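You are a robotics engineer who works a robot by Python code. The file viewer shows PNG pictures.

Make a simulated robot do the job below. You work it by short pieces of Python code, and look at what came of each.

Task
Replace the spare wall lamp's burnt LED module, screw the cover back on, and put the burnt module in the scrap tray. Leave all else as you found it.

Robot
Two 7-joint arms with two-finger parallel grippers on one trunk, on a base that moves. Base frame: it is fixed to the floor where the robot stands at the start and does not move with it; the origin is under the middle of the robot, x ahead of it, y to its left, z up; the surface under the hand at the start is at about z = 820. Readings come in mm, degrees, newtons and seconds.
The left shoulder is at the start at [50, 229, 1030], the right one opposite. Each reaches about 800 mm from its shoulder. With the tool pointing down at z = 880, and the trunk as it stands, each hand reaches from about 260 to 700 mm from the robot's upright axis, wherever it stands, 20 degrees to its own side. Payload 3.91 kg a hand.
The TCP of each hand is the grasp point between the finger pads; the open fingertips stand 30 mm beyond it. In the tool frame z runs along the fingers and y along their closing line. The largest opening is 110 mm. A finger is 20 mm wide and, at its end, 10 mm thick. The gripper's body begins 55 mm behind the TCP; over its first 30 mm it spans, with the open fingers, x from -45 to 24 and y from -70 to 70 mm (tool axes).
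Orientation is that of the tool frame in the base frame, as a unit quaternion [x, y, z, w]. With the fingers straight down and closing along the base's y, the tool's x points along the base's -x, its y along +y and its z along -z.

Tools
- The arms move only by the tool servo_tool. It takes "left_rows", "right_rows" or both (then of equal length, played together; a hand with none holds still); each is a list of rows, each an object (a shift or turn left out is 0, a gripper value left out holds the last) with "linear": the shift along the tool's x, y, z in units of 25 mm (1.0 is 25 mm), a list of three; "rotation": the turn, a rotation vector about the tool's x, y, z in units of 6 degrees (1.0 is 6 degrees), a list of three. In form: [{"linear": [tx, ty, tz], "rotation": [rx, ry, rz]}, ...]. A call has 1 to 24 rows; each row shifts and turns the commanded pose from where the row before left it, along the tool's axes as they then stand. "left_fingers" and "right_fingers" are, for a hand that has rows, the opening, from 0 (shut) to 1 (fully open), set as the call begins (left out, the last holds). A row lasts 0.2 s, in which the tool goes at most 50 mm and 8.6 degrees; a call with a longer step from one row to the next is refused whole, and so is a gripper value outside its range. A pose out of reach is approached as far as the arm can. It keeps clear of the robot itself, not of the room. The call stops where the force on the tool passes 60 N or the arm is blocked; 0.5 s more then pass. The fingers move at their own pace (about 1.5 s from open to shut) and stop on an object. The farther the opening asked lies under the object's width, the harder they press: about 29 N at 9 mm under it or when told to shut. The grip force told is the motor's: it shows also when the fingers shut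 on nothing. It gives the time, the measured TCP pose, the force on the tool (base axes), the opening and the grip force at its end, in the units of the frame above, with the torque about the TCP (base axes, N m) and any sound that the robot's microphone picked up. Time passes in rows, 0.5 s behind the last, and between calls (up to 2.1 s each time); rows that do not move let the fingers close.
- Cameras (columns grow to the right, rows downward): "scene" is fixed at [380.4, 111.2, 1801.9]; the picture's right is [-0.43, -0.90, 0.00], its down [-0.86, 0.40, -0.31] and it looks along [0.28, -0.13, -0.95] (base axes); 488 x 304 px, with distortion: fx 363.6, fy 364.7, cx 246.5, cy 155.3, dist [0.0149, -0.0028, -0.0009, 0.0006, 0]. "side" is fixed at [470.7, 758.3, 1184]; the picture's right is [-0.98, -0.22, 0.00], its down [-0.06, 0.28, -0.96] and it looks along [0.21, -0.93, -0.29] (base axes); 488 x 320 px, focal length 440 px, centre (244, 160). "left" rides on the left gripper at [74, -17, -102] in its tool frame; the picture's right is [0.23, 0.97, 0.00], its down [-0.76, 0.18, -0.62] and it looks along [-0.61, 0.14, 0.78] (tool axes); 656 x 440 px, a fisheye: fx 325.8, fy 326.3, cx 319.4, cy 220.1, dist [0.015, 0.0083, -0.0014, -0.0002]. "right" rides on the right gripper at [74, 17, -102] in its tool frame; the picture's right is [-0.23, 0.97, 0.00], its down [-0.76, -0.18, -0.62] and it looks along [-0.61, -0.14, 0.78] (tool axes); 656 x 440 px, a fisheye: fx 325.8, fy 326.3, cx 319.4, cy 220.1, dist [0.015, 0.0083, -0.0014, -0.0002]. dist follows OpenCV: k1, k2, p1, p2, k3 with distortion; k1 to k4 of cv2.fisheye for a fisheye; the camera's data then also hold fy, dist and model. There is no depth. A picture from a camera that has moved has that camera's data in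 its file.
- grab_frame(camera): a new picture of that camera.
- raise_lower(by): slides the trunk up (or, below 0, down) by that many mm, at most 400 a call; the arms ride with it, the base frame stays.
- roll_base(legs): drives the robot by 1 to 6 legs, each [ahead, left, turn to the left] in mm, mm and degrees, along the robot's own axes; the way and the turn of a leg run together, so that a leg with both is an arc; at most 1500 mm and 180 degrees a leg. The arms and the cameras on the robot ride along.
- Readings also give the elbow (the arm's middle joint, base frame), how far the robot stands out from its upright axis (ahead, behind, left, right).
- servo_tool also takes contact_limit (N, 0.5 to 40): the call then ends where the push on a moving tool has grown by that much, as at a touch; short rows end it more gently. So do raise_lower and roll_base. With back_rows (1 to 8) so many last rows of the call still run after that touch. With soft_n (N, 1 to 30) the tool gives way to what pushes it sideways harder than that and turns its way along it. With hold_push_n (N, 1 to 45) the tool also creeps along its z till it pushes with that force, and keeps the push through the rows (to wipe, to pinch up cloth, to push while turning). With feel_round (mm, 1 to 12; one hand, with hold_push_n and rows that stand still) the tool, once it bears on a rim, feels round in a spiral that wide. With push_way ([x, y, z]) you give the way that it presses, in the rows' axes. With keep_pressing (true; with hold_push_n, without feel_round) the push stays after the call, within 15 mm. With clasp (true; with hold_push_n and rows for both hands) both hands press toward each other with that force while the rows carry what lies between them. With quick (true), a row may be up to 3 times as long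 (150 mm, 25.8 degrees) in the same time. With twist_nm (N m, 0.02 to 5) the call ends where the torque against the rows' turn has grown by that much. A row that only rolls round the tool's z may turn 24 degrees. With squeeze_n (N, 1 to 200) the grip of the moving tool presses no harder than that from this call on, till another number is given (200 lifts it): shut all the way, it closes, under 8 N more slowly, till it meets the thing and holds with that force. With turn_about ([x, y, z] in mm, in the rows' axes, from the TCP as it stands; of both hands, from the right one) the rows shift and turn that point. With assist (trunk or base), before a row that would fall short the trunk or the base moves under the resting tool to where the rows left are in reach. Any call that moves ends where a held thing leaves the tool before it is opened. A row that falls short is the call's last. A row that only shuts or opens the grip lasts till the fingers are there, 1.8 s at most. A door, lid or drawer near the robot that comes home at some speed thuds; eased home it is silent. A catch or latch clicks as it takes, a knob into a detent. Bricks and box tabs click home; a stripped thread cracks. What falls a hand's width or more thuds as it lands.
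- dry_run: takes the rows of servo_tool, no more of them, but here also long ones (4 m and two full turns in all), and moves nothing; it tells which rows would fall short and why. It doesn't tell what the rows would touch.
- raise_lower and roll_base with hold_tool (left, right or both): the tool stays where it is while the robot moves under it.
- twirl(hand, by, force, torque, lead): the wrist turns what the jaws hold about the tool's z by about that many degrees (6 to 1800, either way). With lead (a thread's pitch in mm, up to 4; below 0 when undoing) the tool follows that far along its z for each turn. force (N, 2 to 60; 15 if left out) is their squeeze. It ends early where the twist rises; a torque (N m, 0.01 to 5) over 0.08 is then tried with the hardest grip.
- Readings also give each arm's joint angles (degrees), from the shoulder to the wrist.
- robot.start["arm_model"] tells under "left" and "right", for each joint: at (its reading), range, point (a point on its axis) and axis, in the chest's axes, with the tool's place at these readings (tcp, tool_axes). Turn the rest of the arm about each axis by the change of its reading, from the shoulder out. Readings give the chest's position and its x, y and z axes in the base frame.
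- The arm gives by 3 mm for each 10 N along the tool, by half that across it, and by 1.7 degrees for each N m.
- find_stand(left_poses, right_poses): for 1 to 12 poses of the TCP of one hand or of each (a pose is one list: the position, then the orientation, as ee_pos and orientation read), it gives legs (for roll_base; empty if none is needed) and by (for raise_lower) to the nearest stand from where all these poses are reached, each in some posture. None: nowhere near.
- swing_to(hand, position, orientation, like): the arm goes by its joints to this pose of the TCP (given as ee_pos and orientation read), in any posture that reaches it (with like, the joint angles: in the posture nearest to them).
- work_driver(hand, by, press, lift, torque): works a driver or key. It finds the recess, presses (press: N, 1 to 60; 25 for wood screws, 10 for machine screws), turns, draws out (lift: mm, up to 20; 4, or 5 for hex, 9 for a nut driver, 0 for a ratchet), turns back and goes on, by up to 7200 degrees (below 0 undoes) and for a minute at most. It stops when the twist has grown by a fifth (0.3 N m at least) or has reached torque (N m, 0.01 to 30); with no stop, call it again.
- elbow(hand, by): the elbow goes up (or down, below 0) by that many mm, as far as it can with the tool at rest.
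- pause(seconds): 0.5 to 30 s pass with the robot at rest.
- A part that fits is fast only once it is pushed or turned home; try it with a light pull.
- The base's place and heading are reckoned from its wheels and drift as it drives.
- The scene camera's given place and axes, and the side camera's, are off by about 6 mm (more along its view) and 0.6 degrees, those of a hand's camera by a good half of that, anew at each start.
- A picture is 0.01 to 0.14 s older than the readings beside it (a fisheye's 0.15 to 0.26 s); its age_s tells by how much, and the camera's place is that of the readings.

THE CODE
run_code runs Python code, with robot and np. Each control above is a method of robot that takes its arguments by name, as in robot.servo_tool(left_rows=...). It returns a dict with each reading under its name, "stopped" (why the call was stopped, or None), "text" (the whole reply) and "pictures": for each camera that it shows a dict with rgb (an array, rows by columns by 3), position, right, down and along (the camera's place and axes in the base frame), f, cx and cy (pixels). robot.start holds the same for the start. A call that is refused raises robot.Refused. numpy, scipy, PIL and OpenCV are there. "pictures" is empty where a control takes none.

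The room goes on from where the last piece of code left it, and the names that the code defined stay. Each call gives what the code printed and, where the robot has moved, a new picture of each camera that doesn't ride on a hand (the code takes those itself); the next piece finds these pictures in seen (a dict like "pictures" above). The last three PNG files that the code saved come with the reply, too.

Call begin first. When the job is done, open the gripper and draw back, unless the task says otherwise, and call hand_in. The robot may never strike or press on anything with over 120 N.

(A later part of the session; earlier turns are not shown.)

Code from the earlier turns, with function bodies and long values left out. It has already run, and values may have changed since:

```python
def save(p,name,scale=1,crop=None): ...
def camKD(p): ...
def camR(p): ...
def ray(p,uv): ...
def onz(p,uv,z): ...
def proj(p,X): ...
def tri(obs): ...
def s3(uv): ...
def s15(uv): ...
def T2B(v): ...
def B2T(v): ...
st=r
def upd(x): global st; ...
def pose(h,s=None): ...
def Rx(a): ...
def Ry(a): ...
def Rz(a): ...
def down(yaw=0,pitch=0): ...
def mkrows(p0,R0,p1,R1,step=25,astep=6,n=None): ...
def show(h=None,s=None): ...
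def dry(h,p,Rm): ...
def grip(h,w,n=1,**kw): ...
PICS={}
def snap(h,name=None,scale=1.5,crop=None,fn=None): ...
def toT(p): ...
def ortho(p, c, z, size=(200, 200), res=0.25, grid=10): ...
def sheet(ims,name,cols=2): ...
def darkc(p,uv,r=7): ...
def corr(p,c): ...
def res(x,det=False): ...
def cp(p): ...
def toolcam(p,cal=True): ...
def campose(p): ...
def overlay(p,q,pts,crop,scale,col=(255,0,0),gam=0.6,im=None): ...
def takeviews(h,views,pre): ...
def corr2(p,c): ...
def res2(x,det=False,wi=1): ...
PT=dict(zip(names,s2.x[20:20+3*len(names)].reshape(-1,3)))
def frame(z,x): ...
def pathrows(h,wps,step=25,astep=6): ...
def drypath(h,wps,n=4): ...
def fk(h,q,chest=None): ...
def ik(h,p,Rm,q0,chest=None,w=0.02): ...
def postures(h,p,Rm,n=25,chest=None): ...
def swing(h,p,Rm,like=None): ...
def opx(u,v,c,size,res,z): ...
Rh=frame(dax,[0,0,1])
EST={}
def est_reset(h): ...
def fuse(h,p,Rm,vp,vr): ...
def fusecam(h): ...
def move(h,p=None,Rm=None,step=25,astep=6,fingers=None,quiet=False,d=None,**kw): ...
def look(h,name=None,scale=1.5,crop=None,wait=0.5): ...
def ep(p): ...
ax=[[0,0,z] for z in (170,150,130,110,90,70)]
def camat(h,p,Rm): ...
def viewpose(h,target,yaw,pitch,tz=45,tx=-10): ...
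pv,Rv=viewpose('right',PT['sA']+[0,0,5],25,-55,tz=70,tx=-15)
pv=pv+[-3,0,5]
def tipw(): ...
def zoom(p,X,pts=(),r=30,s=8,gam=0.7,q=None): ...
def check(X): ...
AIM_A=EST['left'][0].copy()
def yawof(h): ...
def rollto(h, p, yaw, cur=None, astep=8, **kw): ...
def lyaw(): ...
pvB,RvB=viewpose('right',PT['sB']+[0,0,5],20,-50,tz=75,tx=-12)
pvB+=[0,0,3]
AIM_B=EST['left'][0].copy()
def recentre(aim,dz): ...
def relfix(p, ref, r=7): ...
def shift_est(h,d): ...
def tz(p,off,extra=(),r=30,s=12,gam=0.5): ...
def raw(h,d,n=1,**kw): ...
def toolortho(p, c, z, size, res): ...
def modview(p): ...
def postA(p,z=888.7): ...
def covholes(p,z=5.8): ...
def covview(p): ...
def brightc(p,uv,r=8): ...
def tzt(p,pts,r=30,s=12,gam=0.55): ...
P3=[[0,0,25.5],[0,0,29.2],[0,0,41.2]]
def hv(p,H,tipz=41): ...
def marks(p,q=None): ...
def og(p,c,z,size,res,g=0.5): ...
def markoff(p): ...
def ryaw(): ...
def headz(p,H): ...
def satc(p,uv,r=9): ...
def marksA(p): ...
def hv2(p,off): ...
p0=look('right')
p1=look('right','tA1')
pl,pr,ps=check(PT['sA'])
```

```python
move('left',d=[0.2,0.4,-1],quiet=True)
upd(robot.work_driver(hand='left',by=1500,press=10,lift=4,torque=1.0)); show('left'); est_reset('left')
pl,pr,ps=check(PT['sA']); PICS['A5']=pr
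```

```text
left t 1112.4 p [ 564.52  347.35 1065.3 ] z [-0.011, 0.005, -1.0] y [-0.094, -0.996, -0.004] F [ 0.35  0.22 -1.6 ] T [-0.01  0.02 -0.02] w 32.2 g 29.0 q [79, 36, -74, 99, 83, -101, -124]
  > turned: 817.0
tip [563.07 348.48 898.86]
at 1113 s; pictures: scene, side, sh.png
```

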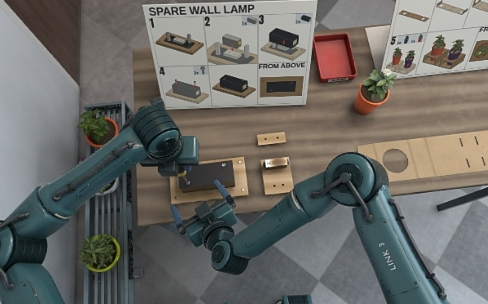

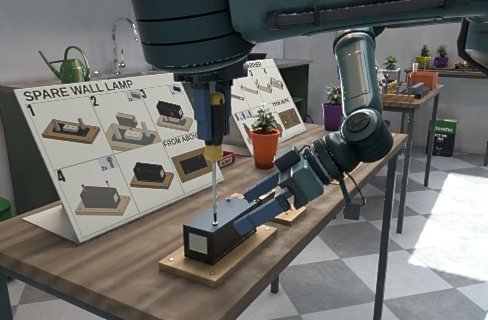

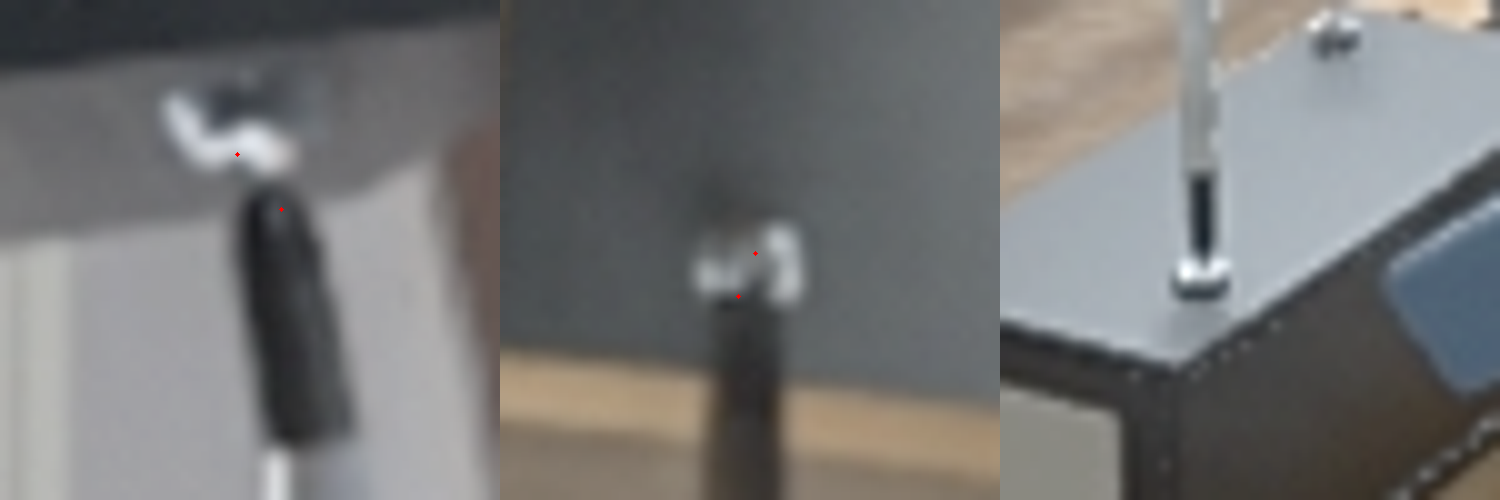

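```python
recentre(AIM_A,0.3)
pl,pr,ps=check(PT['sA'])
upd(robot.work_driver(hand='left',by=720,press=10,lift=4,torque=1.0)); show('left'); est_reset('left')
pl,pr,ps=check(PT['sA']); PICS['A6']=pr
```

```text
left t 1114.5 p [ 564.43  348.9  1075.8 ] z [0.005, -0.007, -1.0] y [0.008, -1.0, 0.007] F [-0.06 -0.44 -0.6 ] T [ 0.01 -0.01  0.01] w 32.2 g 28.7 q [80, 37, -73, 100, 84, -102, -118]
  > left joints allow a turn about the tool's z of: [50.0, -290.0]
   est [ 564.81  347.73 1076.36]
left t 1115.7 p [ 564.81  349.02 1075.3 ] z [0.003, -0.008, -1.0] y [0.006, -1.0, 0.008] F [-0.   -0.32 -0.9 ] T [0.02 0.02 0.  ] w 32.2 g 28.9 q [96, 38, -94, 100, 95, -89, -118]
tip [564.63 347.61 901.09]
left t 1151.8 p [ 564.96  346.02 1062.7 ] z [-0.011, 0.007, -1.0] y [-0.161, -0.987, -0.005] F [ 0.03 -0.73 -0.1 ] T [ 0.   -0.01 -0.04] w 32.2 g 29.0 q [86, 37, -84, 99, 88, -95, -128]
STOPPED it turns no further
  > turned: 372.0
  > stopped: it turns no further
tip [563.42 348.26 896.51]
at 1152 s; pictures: scene, side, sh.png
```

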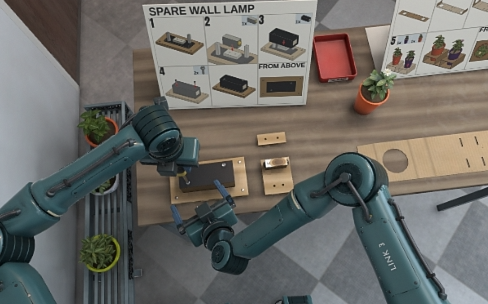

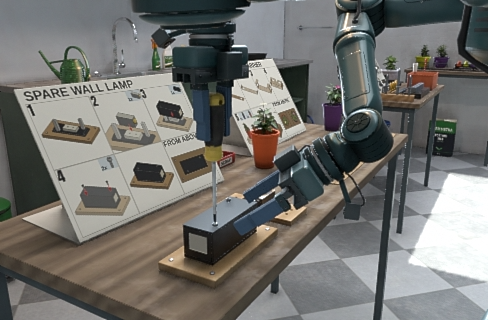

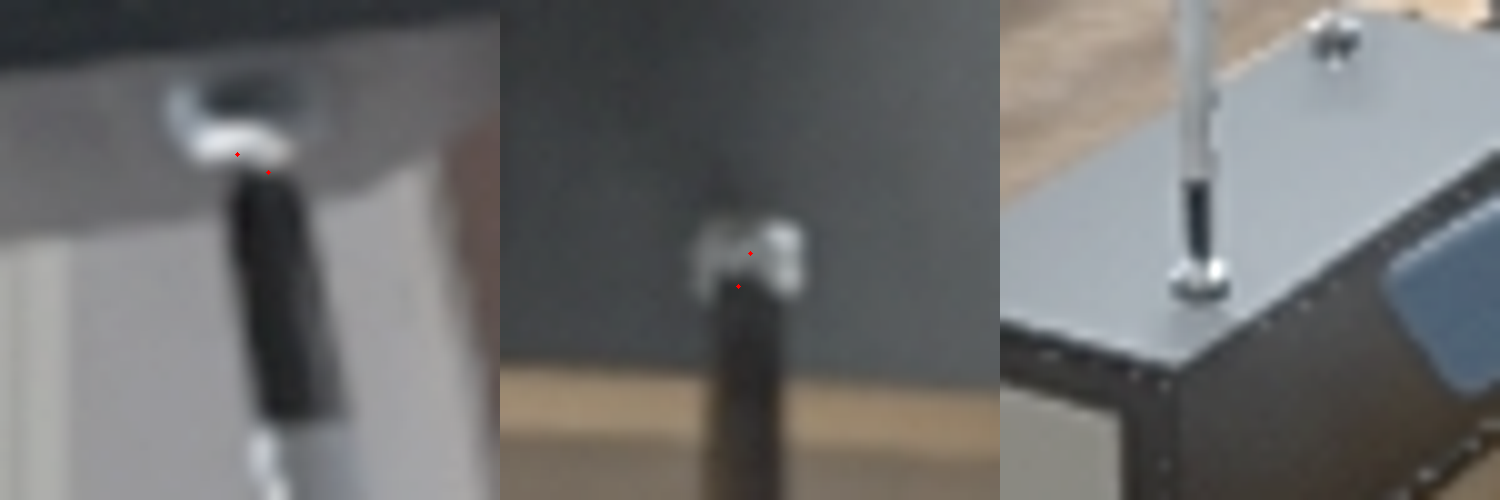

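```python
def twisttest(maxT=0.42,steps=14,push=14):
    upd(robot.servo_tool(left_rows=[{}]*6,hold_push_n=push)); show('left')
    y0=None
    for i in range(steps):
        upd(robot.servo_tool(left_rows=[{'rotation':[0,0,0.25]},{},{}],hold_push_n=push))
        Rm=pose('left')[1]; yaw=np.degrees(np.arctan2(-Rm[0,1],Rm[1,1])); y0=yaw if y0 is None else y0
        print(i,'yaw',round((yaw-y0+180)%360-180,1),'z',pose('left')[0][2],'F',B2T(st['left_force']),'T',B2T(st['left_torque']),'w',st['left_width'],[l for l in st['text'].split('\n') if 'heard' in l or 'stopped' in l])
        if abs(st['left_torque'][2])>maxT or 'heard' in st['text']: break
    return i+1
n=twisttest()
upd(robot.servo_tool(left_rows=[{'rotation':[0,0,-0.4]},{},{}])); show('left')
```

```text
left t 1153.7 p [ 565.    348.45 1059.2 ] z [-0.004, -0.0, -1.0] y [-0.159, -0.987, 0.001] F [-0.89  0.44 13.7 ] T [0.03 0.18 0.  ] w 32.2 g 29.6 q [85, 38, -84, 99, 87, -94, -128]
  > left_mean force: [-0.74, 0.65, 10.57]
  > right_mean force: [0.01, -0.32, -0.12]
  > left joints allow a turn about the tool's z of: [40.0, -300.0]
0 yaw 0.0 z 1059.2 F [-1.3  0.1 13.4] T [-0.02  0.09  0.05] w 32.2 []
1 yaw -0.9 z 1060.6 F [-0.92 -0.41 12.1 ] T [0.11 0.15 0.3 ] w 32.2 []
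2 yaw -2.3 z 1060.7 F [-0.22 -0.28 13.1 ] T [0.07 0.12 0.34] w 32.2 []
3 yaw -3.4 z 1060.7 F [-1.55  1.17 12.4 ] T [0.12 0.15 0.28] w 32.2 []
4 yaw -4.2 z 1060.7 F [-0.22  0.03 12.3 ] T [-0.03  0.09  0.95] w 32.2 []
left t 1158.4 p [ 563.32  348.74 1060.7 ] z [-0.002, 0.002, -1.0] y [-0.242, -0.97, -0.001] F [-0.35  0.41 12.5 ] T [0.09 0.09 0.09] w 32.2 g 29.1 q [85, 38, -84, 100, 87, -94, -132]
  > left_mean force: [-0.07, 0.08, 12.58]
  > right_mean force: [0.3, 0.81, -0.13]
  > left joints allow a turn about the tool's z of: [40.0, -300.0]
at 1158 s; pictures: scene, side
```

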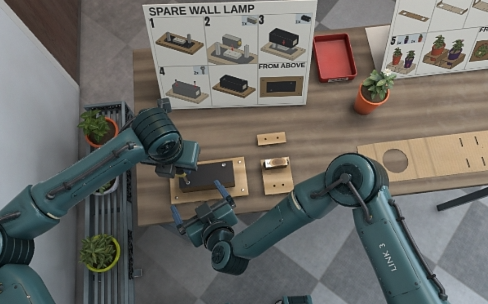

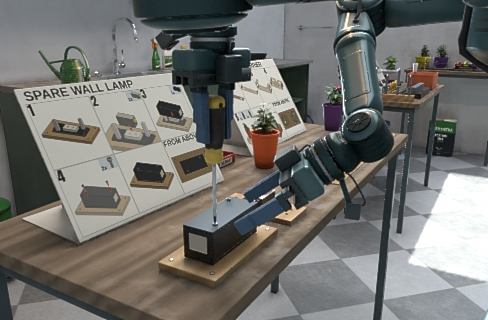

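```python
upd(robot.servo_tool(left_rows=[{'linear':[0,0,-0.12]}]*8)); est_reset('left'); look('left')
move('left',d=[0,0,20],step=8,quiet=True)
pr=look('right','A7')
ims=[zoom(PICS['v1'],PT['sA']+[0,0,2],r=20,s=14),zoom(pr,PT['sA']+[0,0,2],r=20,s=14)]
move('right',d=[-10,0,15],quiet=True)
move('right',pvB+[-10,0,15],RvB,step=15,quiet=True); move('right',pvB,RvB,step=10)
move('left',AIM_B+[0,0,30],down(180),step=15,quiet=True); look('left')
move('left',AIM_B+[0,0,12],down(180),step=10,quiet=True); look('left')
move('left',AIM_B+[-0.4,0,3],down(180),step=5)
pl,pr,ps=check(PT['sB']); PICS['B4']=pr
sheet(ims,'sh2.png')
```

```text
right t 1165.6 p [541.65 229.82 941.  ] z [0.721, 0.263, -0.641] y [-0.343, 0.939, -0.0] F [ 0.82 -0.89 -0.1 ] T [ 0.01 -0.01  0.01] w 110.1 g 0.0 q [92, 7, -130, 111, -161, 66, -60]
  > right joints allow a turn about the tool's z of: [240.0, -130.0]
   est [541.5  229.81 941.36]
left t 1170.1 p [ 600.2   253.41 1069.3 ] z [0.001, -0.004, -1.0] y [-0.0, -1.0, 0.004] F [ 0.32 -0.   -1.1 ] T [-0.02  0.03 -0.01] w 32.2 g 28.7 q [87, 19, -84, 82, 86, -95, -117]
  > left joints allow a turn about the tool's z of: [50.0, -290.0]
   est [ 601.52  252.45 1070.08]
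tip [601.59 252.33 903.43]
at 1171 s; pictures: scene, side, A7.png, sh.png, sh2.png
```

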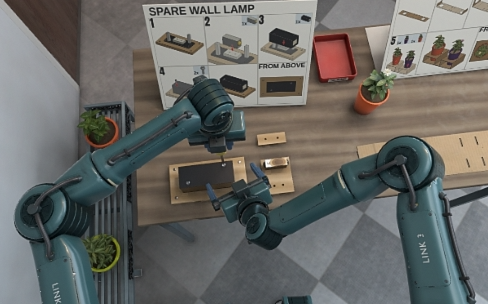

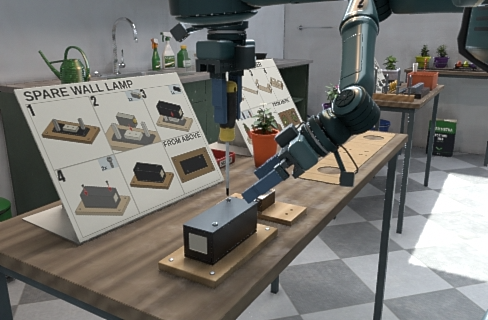

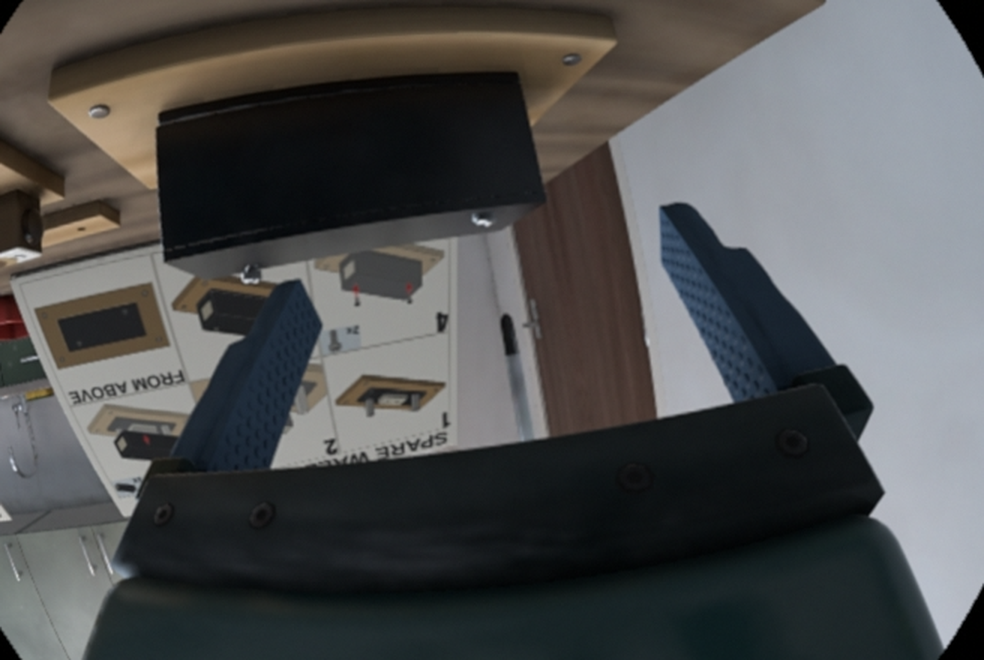

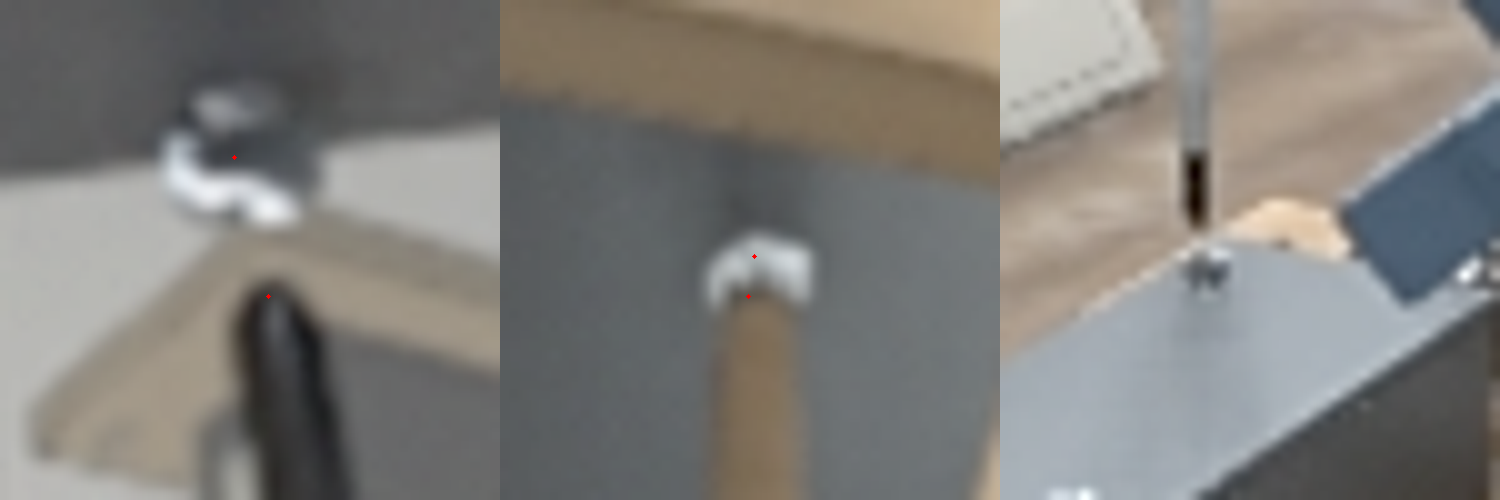

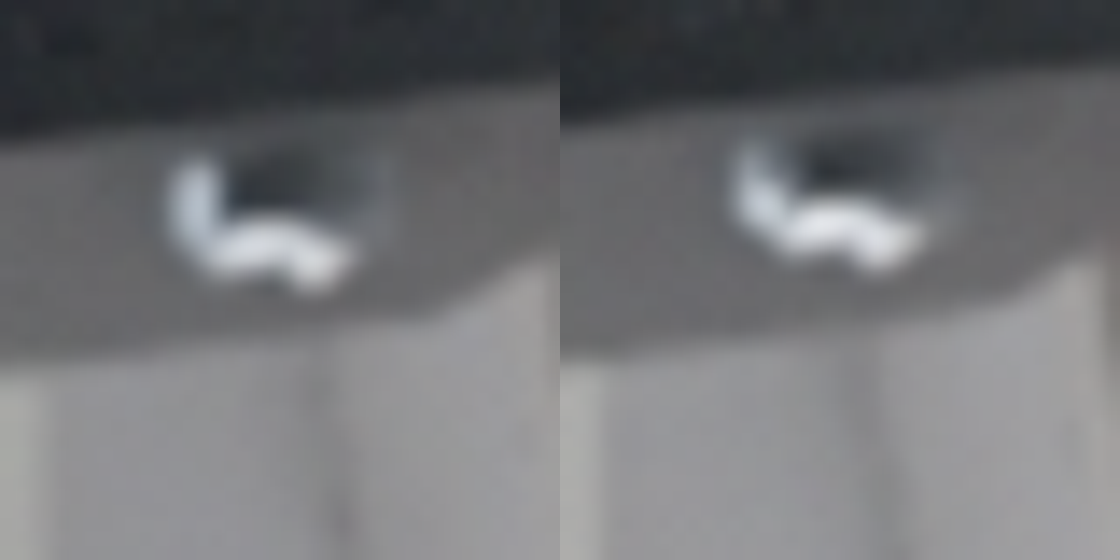

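```python
move('left',d=[-0.9,-0.9,0.8],quiet=True); AIM_B2=EST['left'][0].copy()
upd(robot.work_driver(hand='left',by=1500,press=10,lift=4,torque=1.0)); show('left'); est_reset('left')
pl,pr,ps=check(PT['sB']); PICS['B5']=pr
```

```text
left t 1229.5 p [ 602.    255.27 1066.2 ] z [-0.014, -0.001, -1.0] y [-0.136, -0.991, 0.003] F [ 0.06 -0.82 -1.6 ] T [-0.02 -0.01  0.02] w 31.7 g 29.3 q [82, 18, -78, 82, 81, -99, -126]
  > turned: 918.0
tip [598.8  254.45 899.01]
at 1230 s; pictures: scene, side, sh.png
```

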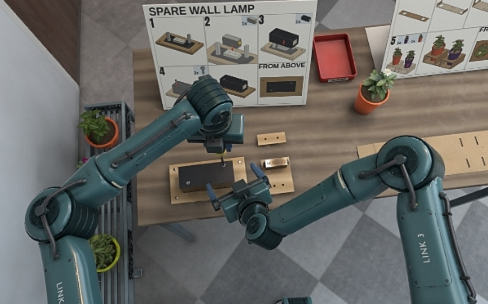

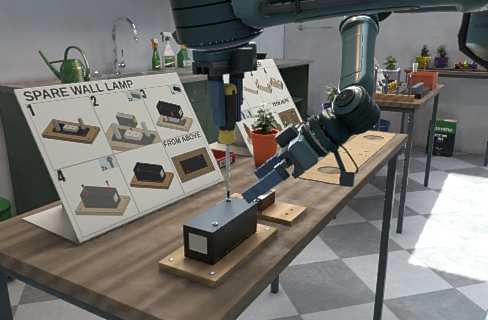

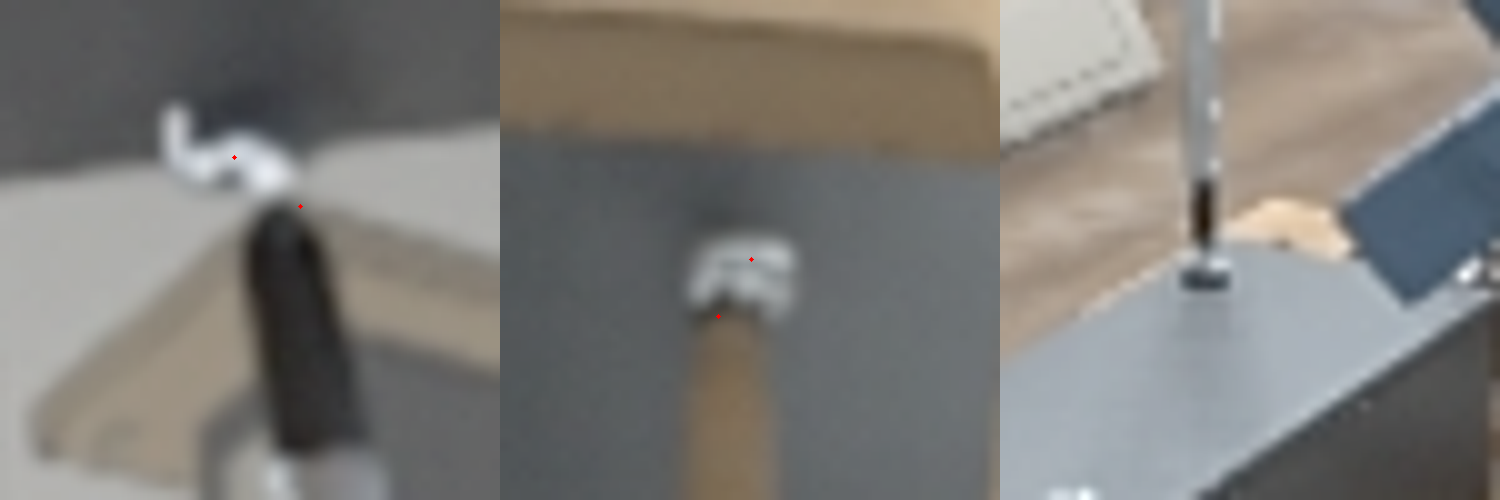

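```python
recentre(AIM_B2,-2.5)
pl,pr,ps=check(PT['sB'])
```

```text
left t 1231.6 p [ 601.62  252.93 1078.  ] z [0.0, -0.002, -1.0] y [-0.0, -1.0, 0.002] F [-0.57 -0.19 -1.2 ] T [-0.   -0.03 -0.01] w 31.7 g 28.8 q [82, 18, -77, 82, 81, -100, -118]
  > left joints allow a turn about the tool's z of: [50.0, -290.0]
   est [ 600.88  251.92 1077.4 ]
tip [600.86 251.45 901.43]
at 1234 s; pictures: scene, side, sh.png
```

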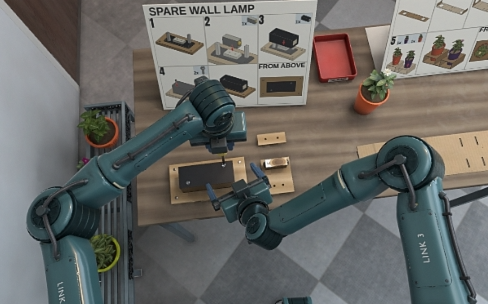

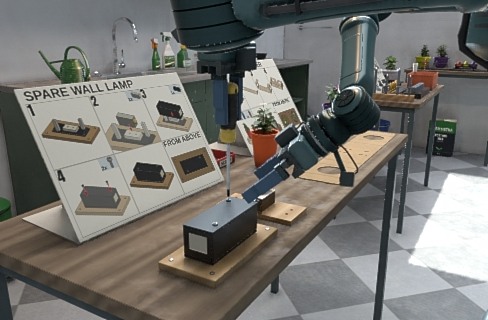

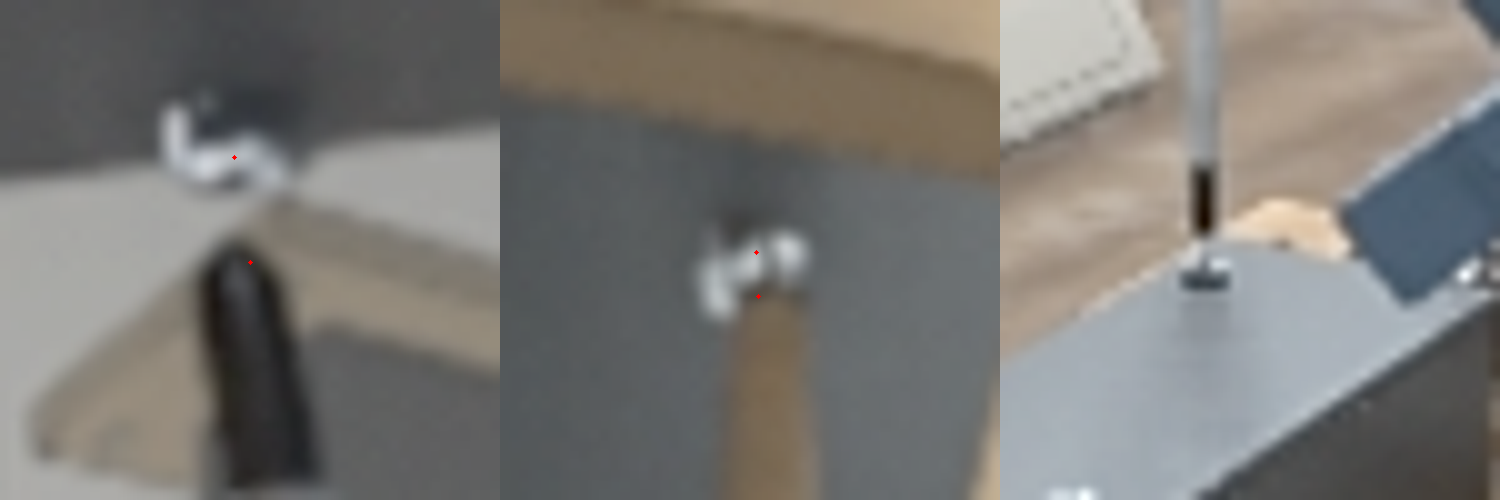

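```python
move('left',d=[-0.3,0.7,1.0],quiet=True)
upd(robot.work_driver(hand='left',by=720,press=10,lift=4,torque=1.0)); show('left'); est_reset('left')
pl,pr,ps=check(PT['sB']); PICS['B6']=pr
```

```text
left t 1271.4 p [ 601.27  253.03 1062.6 ] z [-0.008, -0.0, -1.0] y [-0.282, -0.959, 0.002] F [ 0.38  0.13 -1.  ] T [-0.02 -0.01  0.03] w 31.7 g 28.9 q [83, 18, -79, 82, 82, -97, -134]
STOPPED it turns no further
  > turned: 461.0
  > stopped: it turns no further
tip [599.62 252.6  897.06]
at 1272 s; pictures: scene, side, sh.png
```

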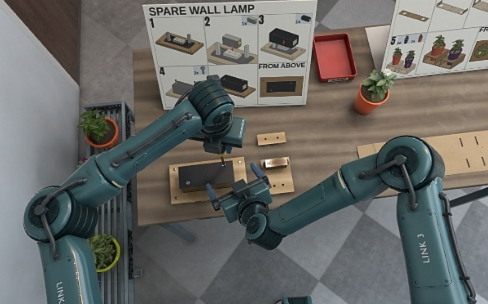

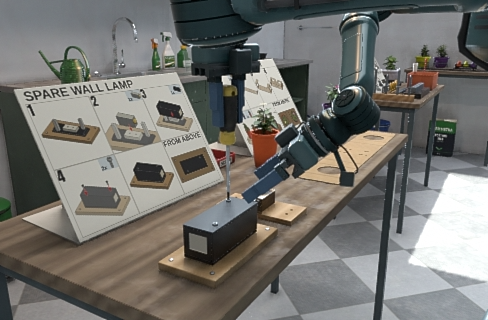

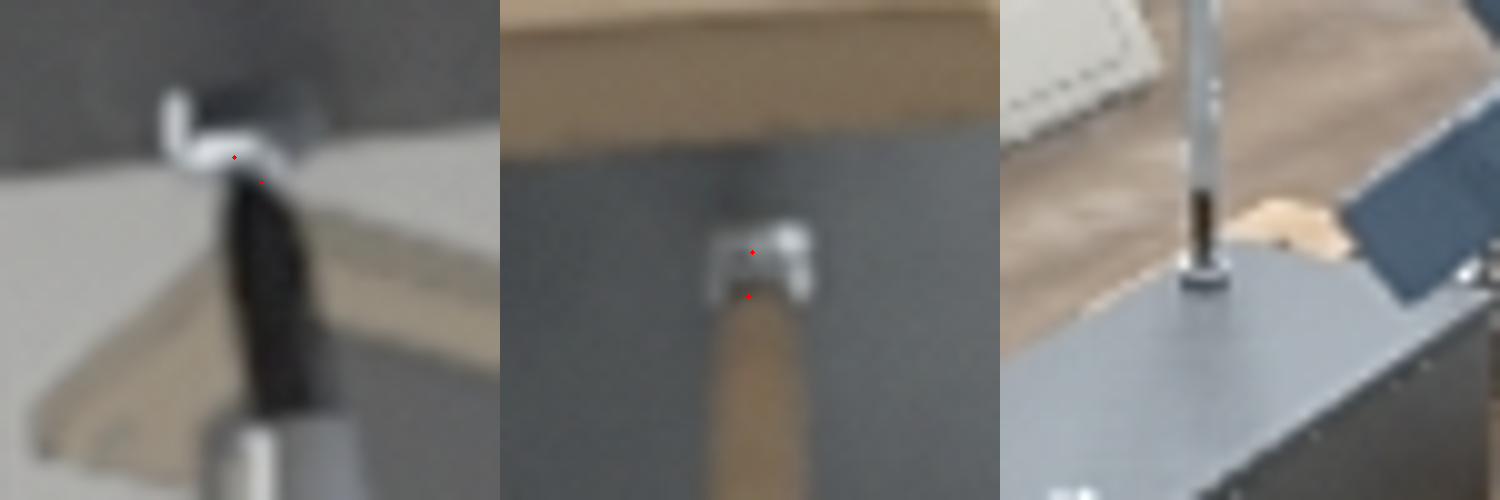

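```python
n=twisttest()
upd(robot.servo_tool(left_rows=[{'rotation':[0,0,-0.3]},{},{}])); show('left')
upd(robot.servo_tool(left_rows=[{'linear':[0,0,-0.12]}]*8)); est_reset('left'); look('left')
move('left',d=[0,0,20],step=8,quiet=True)
pr=look('right','B7')
sheet([zoom(PICS['B0'],PT['sB']+[0,0,2],r=20,s=14),zoom(pr,PT['sB']+[0,0,2],r=20,s=14)],'sh2.png')
```

```text
left t 1273.3 p [ 601.15  252.77 1061.2 ] z [-0.008, 0.002, -1.0] y [-0.284, -0.959, 0.0] F [-0.57  0.76 12.8 ] T [ 0.12  0.05 -0.03] w 31.7 g 28.8 q [82, 18, -80, 82, 82, -97, -134]
  > left_mean force: [-0.05, 0.81, 11.0]
  > right_mean force: [0.08, -0.09, 0.16]
  > left joints allow a turn about the tool's z of: [30.0, -310.0]
0 yaw 0.0 z 1059.3 F [-0.6   0.85 12.9 ] T [0.14 0.09 0.3 ] w 31.7 []
1 yaw -1.2 z 1061.4 F [-1.11  0.16 13.  ] T [0.11 0.07 0.45] w 31.7 []
left t 1275.6 p [ 601.02  251.26 1061.4 ] z [-0.008, 0.006, -1.0] y [-0.307, -0.952, -0.003] F [ 0.    0.63 14.6 ] T [ 0.16  0.03 -0.01] w 31.7 g 28.9 q [82, 18, -80, 81, 82, -97, -136]
  > left_mean force: [0.22, 0.52, 14.44]
  > right_mean force: [-0.54, -0.32, -0.19]
  > left joints allow a turn about the tool's z of: [30.0, -310.0]
at 1279 s; pictures: scene, side, B7.png, sh2.png
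```

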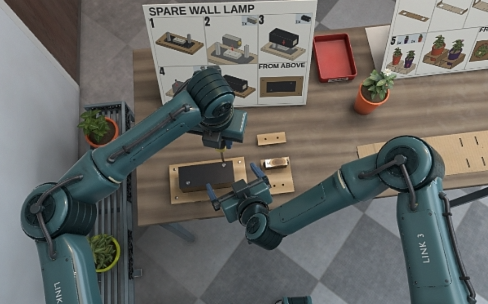

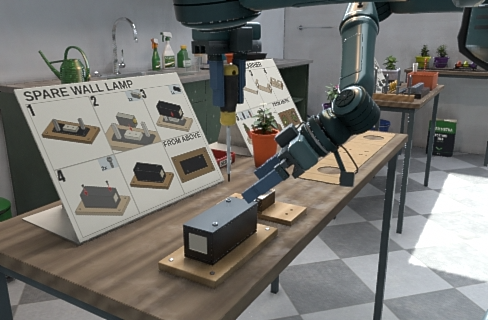

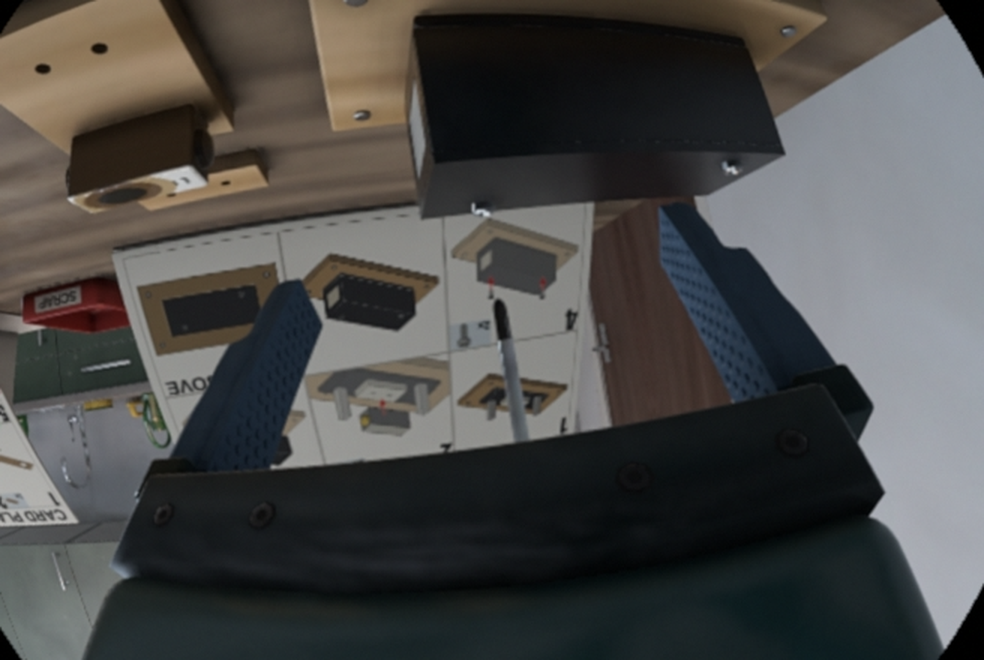

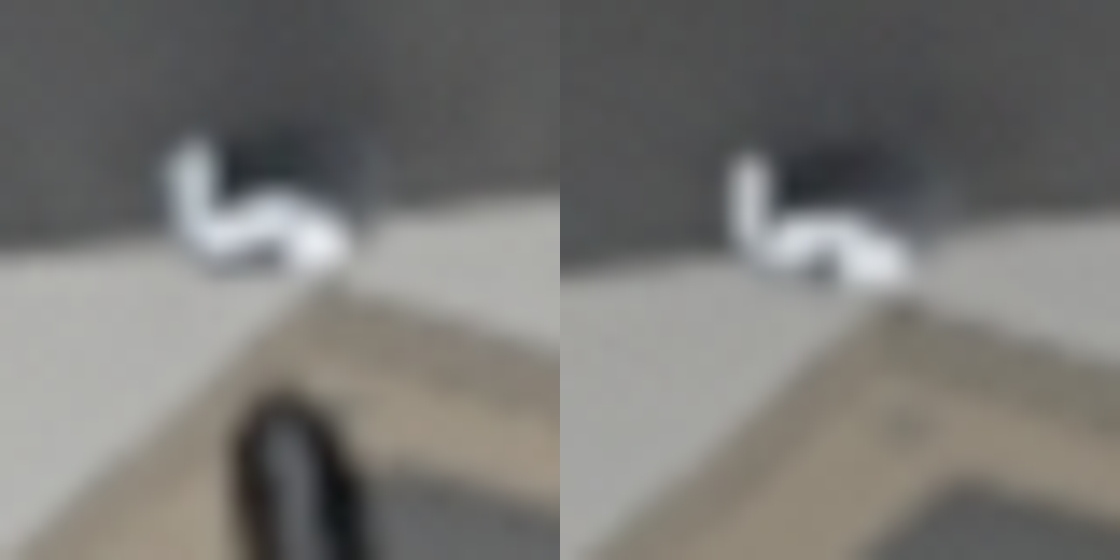

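```python
print(EST['left'][0])
move('left',d=[0,0,-20],step=8,quiet=True); look('left'); print(EST['left'][0],tipw())
dz=1066-EST['left'][0][2]
upd(robot.servo_tool(left_rows=[{'linear':[0,0,-dz/25/6]}]*6,contact_limit=5)); est_reset('left')
pl,pr,ps=check(PT['sB'])
```

```text
[ 600.38  252.1  1096.22]
[ 600.77  252.18 1075.84] [598.96 252.8  909.35]
tip [599.91 252.29 899.87]
at 1283 s; pictures: scene, side, sh.png
```

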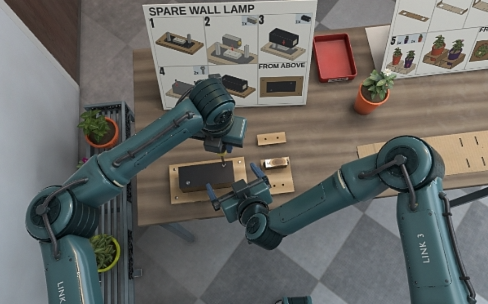

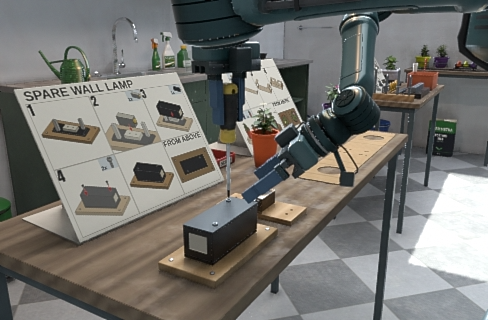

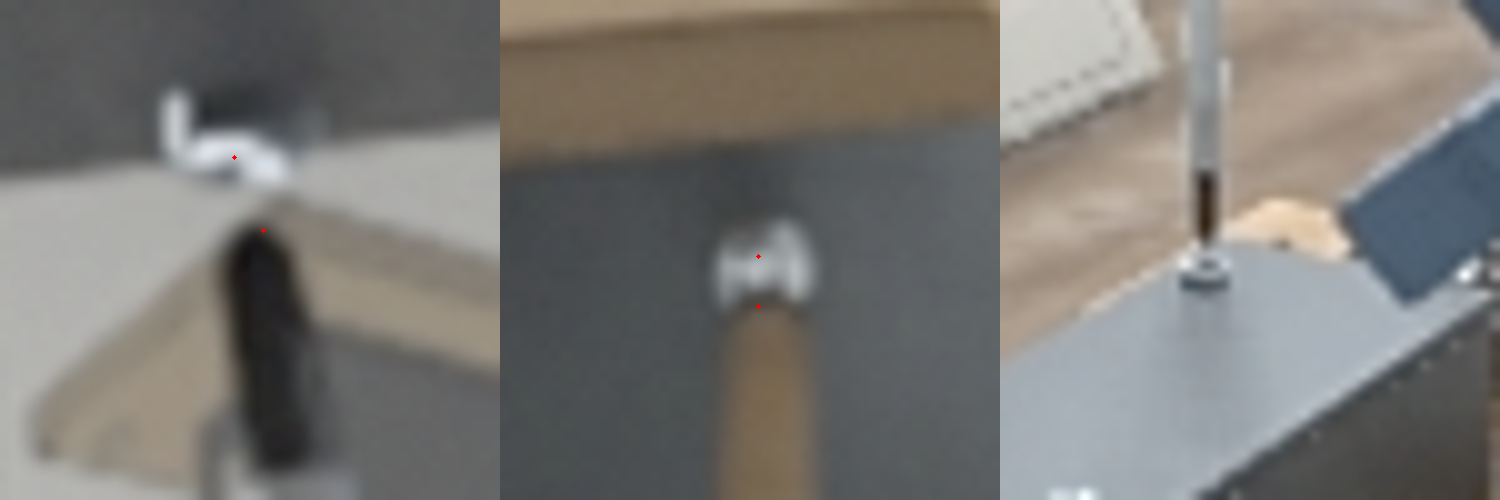

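```python
upd(robot.servo_tool(left_rows=[{'linear':[0,0,0.04]}]*5,contact_limit=5)); show('left')
n=twisttest(maxT=0.62,steps=8)
upd(robot.servo_tool(left_rows=[{'rotation':[0,0,-0.3]},{},{}])); show('left'); est_reset('left')
pl,pr,ps=check(PT['sB'])
```

```text
left t 1284.3 p [ 601.52  251.64 1063.1 ] z [-0.012, 0.004, -1.0] y [-0.301, -0.954, -0.0] F [-0.54  0.03 -0.3 ] T [ 0.   -0.01 -0.01] w 31.7 g 29.2 q [82, 18, -79, 81, 82, -98, -135]
  > left joints allow a turn about the tool's z of: [30.0, -310.0]
left t 1285.7 p [ 601.43  251.6  1060.5 ] z [-0.01, 0.006, -1.0] y [-0.301, -0.954, -0.003] F [-0.6   1.17 12.5 ] T [0.18 0.13 0.04] w 31.7 g 29.2 q [82, 18, -79, 81, 81, -98, -135]
  > left_mean force: [-0.56, 1.21, 10.9]
  > right_mean force: [-0.1, 0.35, -0.09]
  > left joints allow a turn about the tool's z of: [30.0, -310.0]
0 yaw 0.0 z 1060.5 F [-1.07  0.7  12.2 ] T [0.18 0.18 0.4 ] w 31.7 []
1 yaw -1.0 z 1060.5 F [-1.17  0.98 12.9 ] T [0.13 0.17 0.5 ] w 31.7 []
2 yaw -2.7 z 1060.5 F [-0.6   0.85 13.9 ] T [0.21 0.12 0.42] w 31.7 []
3 yaw -3.3 z 1060.4 F [-1.55  0.54 13.7 ] T [0.04 0.08 0.99] w 31.7 []
left t 1289.8 p [ 602.19  252.49 1060.4 ] z [-0.01, 0.0, -1.0] y [-0.364, -0.931, 0.003] F [ 0.29  1.04 14.6 ] T [0.07 0.02 0.4 ] w 31.7 g 29.0 q [82, 18, -78, 81, 82, -98, -140]
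  > left_mean force: [-0.04, 0.87, 13.92]
  > right_mean force: [0.43, 0.5, 0.73]
  > left joints allow a turn about the tool's z of: [30.0, -320.0]
tip [600.45 253.09 893.84]
at 1290 s; pictures: scene, side, sh.png
```

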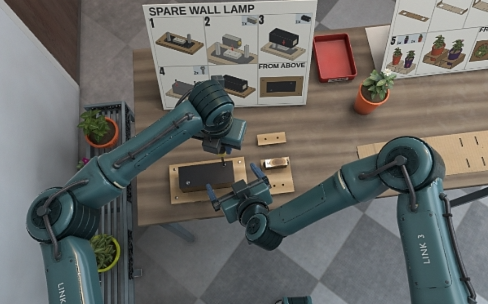

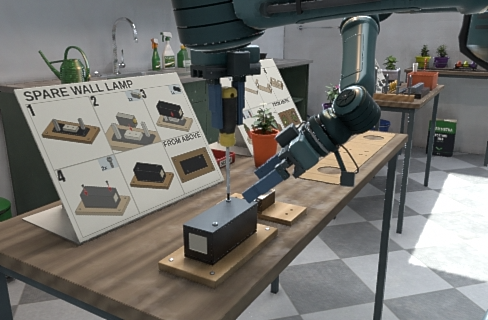

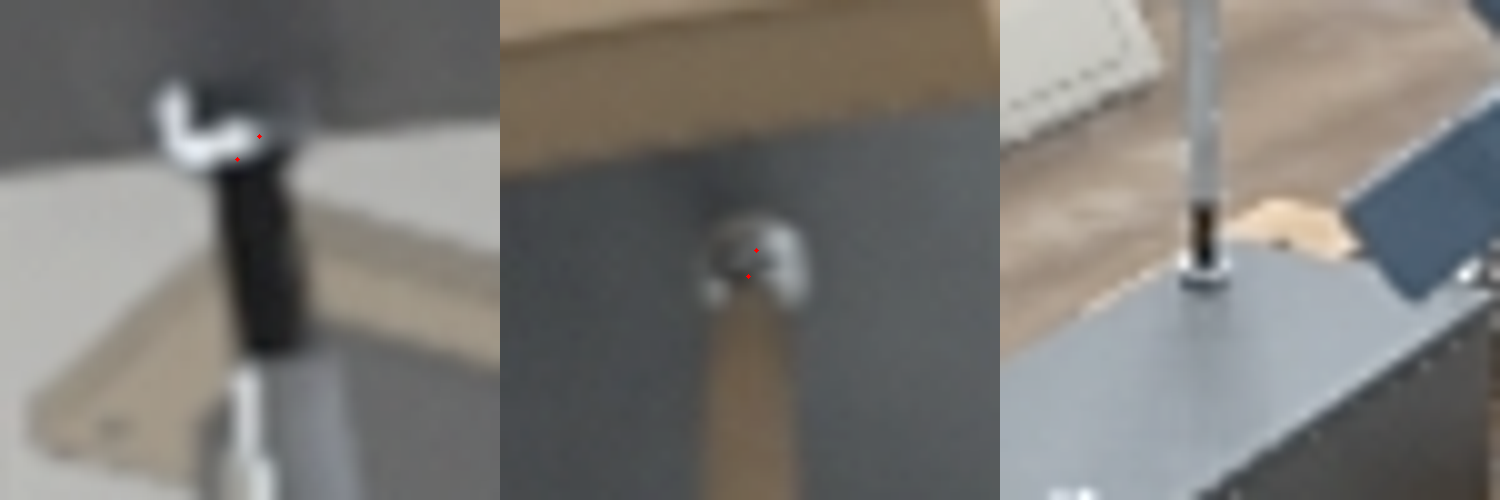

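```python
upd(robot.servo_tool(left_rows=[{'rotation':[0,0,-0.15]},{},{}])); show('left')
upd(robot.servo_tool(left_rows=[{'linear':[0,0,-0.12]}]*8)); est_reset('left'); look('left')
move('left',d=[0,0,30],step=8,quiet=True)
move('right',d=[-15,-10,25],quiet=True)
move('right',[540,100,990],down(0),step=15,quiet=True)
move('left',[566,400,1110],down(180),step=20,quiet=True)
upd(robot.raise_lower(by=-30,hold_tool='both')); est_reset('left'); est_reset('right'); look('left'); look('right'); show()
drypath('left',[([570,447,1070],Ry(-45)@down(180)),([540,447,990],Rh),([534,447,900],Rh),([534,447,835],Rh),([440,447,841],Rh)])
```

```text
left t 1291.0 p [ 600.26  252.27 1059.5 ] z [-0.004, 0.0, -1.0] y [-0.354, -0.935, 0.001] F [-0.63  1.27 14.6 ] T [0.11 0.05 0.14] w 31.7 g 29.0 q [82, 18, -79, 82, 81, -98, -139]
  > left_mean force: [0.07, 0.62, 13.88]
  > right_mean force: [0.28, -0.11, 0.25]
  > left joints allow a turn about the tool's z of: [30.0, -310.0]
left t 1301.8 p [ 568.19  398.73 1110.7 ] z [-0.005, 0.005, -1.0] y [-0.0, -1.0, -0.005] F [ 0.89 -0.44 -1.1 ] T [0.02 0.01 0.03] w 31.7 g 29.4 q [86, 42, -71, 99, 90, -107, -124]
right t 1301.8 p [542.07  98.65 992.3 ] z [-0.002, 0.002, -1.0] y [-0.004, 1.0, 0.002] F [ 0.22 -0.66 -0.2 ] T [-0.01 -0.01 -0.01] w 110.1 g 0.1 q [110, 25, -123, 102, -76, 64, -112]
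  > left_mean force: [-0.11, 0.18, -0.47]
  > right_mean force: [0.3, 0.05, 0.22]
every row is in reach
at 1302 s; pictures: scene, side
```

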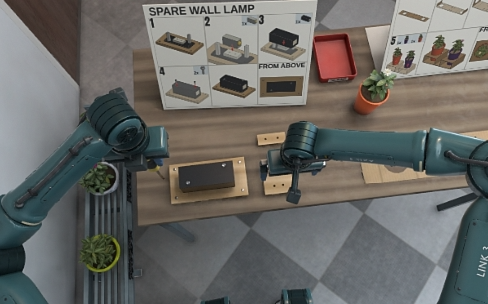

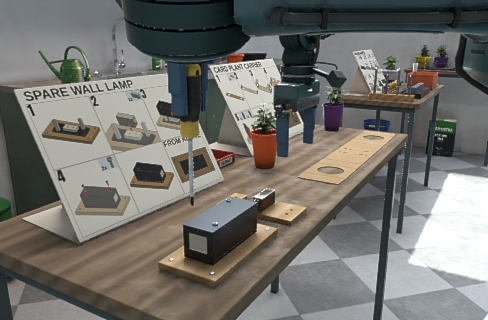

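```python
move('left',[570,447,1070],Ry(-45)@down(180),step=20,astep=5,quiet=True)
move('left',[540,447,990],Rh,step=20,astep=5,quiet=True)
move('left',[533,447,900],Rh,step=15,quiet=True); look('left')
move('left',[533,446.5,860],Rh,step=8,quiet=True,contact_limit=6); look('left')
move('left',[533,446.5,845],Rh,step=4,contact_limit=5); p=look('left','h8')
sheet([overlay(x,toolcam(x),ax,(240,60,400,300),3) for x in (PICS['h4'],p)],'sh.png',2)
```

```text
left t 1312.4 p [533.56 447.39 843.7 ] z [0.998, -0.001, -0.062] y [-0.002, -1.0, -0.003] F [ 0.32 -0.32  0.5 ] T [-0.01  0.07 -0.01] w 31.7 g 29.3 q [32, 52, -95, 102, -64, -72, -53]
  > left joints allow a turn about the tool's z of: [130.0, -230.0]
   est [533.07 446.62 844.83]
at 1313 s; pictures: scene, side, h8.png, sh.png
```

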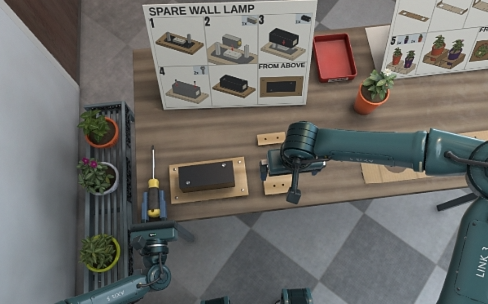

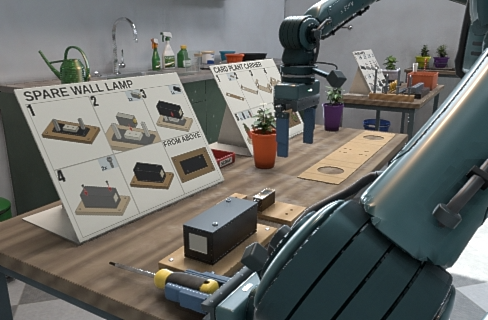

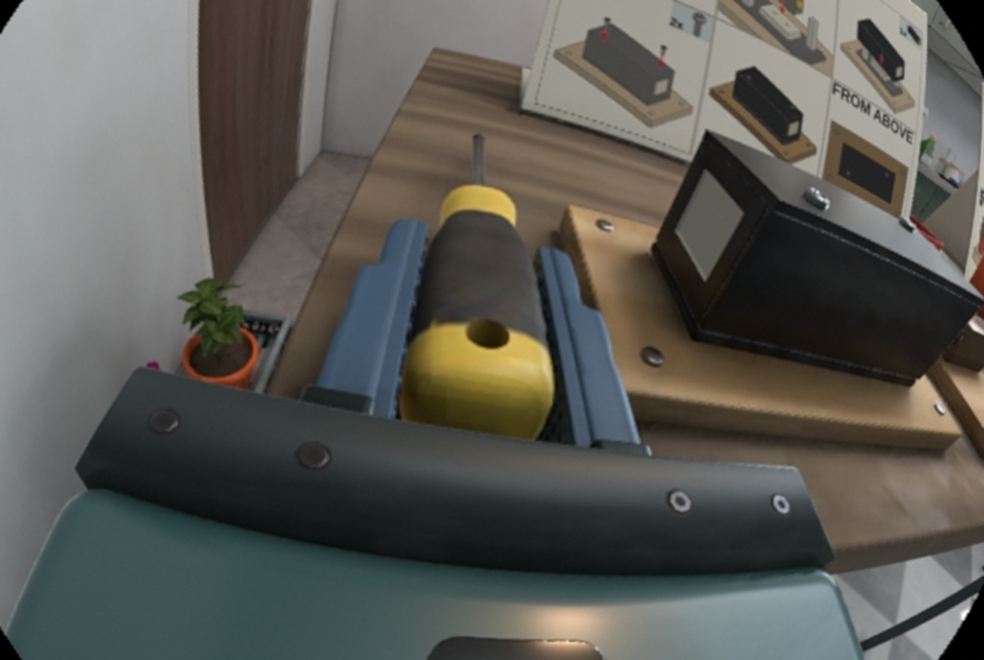

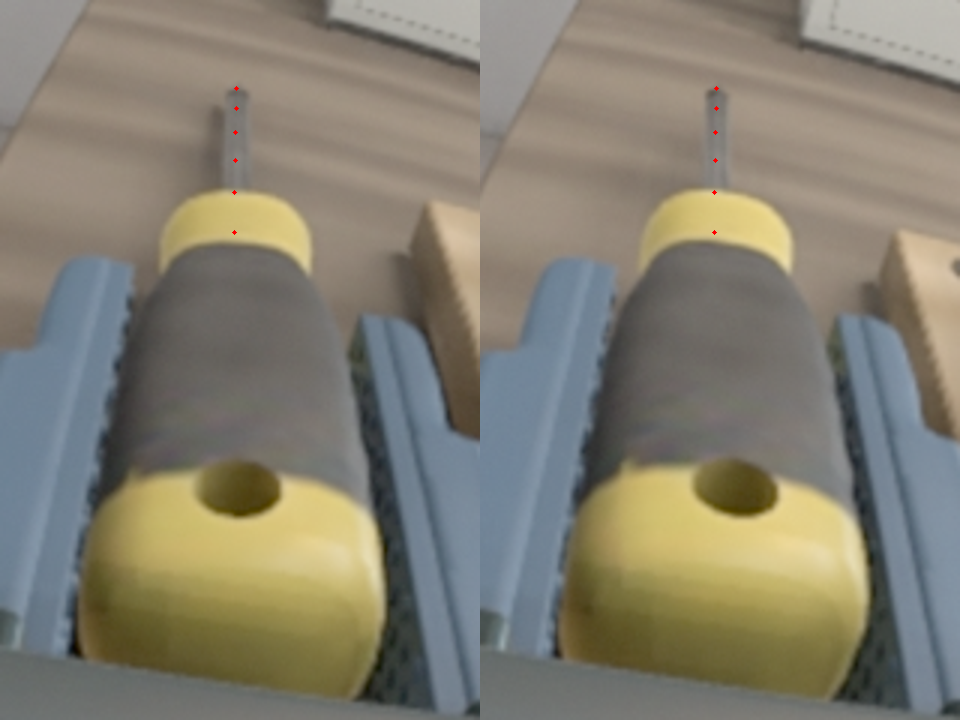

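```python
move('left',d=[0,0,-13],step=1,contact_limit=3); look('left'); print(st['left_mean force'],EST['left'][0])
grip('left',41,n=3); upd(robot.pause(seconds=1)); p0=look('left')
move('left',[493,446.5,838],Rh,step=4,contact_limit=3); p1=look('left','h9')
sheet([overlay(x,toolcam(x),ax,(220,40,420,300),2.5) for x in (p0,p1)],'sh.png',2)
```

```text
left t 1315.8 p [534.95 446.06 835.3 ] z [0.998, -0.001, -0.062] y [-0.002, -1.0, -0.003] F [-0.22  0.66  0.1 ] T [0.02 0.02 0.02] w 31.7 g 28.9 q [31, 51, -95, 100, -64, -72, -52]
STOPPED stopped in row 12 (left hand): the force on the tool changed by as much as was asked; the commanded pose now lies on the row's line, as far along as the tool got
  > left joints allow a turn about the tool's z of: [140.0, -230.0]
  > stopped in row 12 (left hand): the force on the tool changed by as much as was asked; the commanded pose now lies on the row's line, as far along as the tool got
   est [534.95 446.06 835.3 ]
[0.03, -0.03, -0.06] [534.2  445.97 835.94]
left t 1317.2 p [534.95 446.06 835.3 ] z [0.998, -0.0, -0.063] y [0.0, -1.0, 0.007] F [ 0.44 -0.38  0.  ] T [-0.03 -0.01 -0.03] w 41.1 g 0.0 q [31, 51, -95, 100, -64, -72, -51]
  > left_mean force: [0.05, 0.0, 0.05]
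  > right_mean force: [0.04, 0.08, 0.09]
  > left joints allow a turn about the tool's z of: [140.0, -230.0]
left t 1321.3 p [493.33 445.39 837.8 ] z [0.998, -0.002, -0.063] y [-0.001, -1.0, 0.006] F [-0.03  1.36  0.  ] T [-0.01  0.03 -0.05] w 41.1 g 0.0 q [28, 54, -96, 105, -67, -76, -53]
  > left joints allow a turn about the tool's z of: [120.0, -230.0]
   est [493.06 446.29 837.96]
at 1322 s; pictures: scene, side, h9.png, sh.png
```

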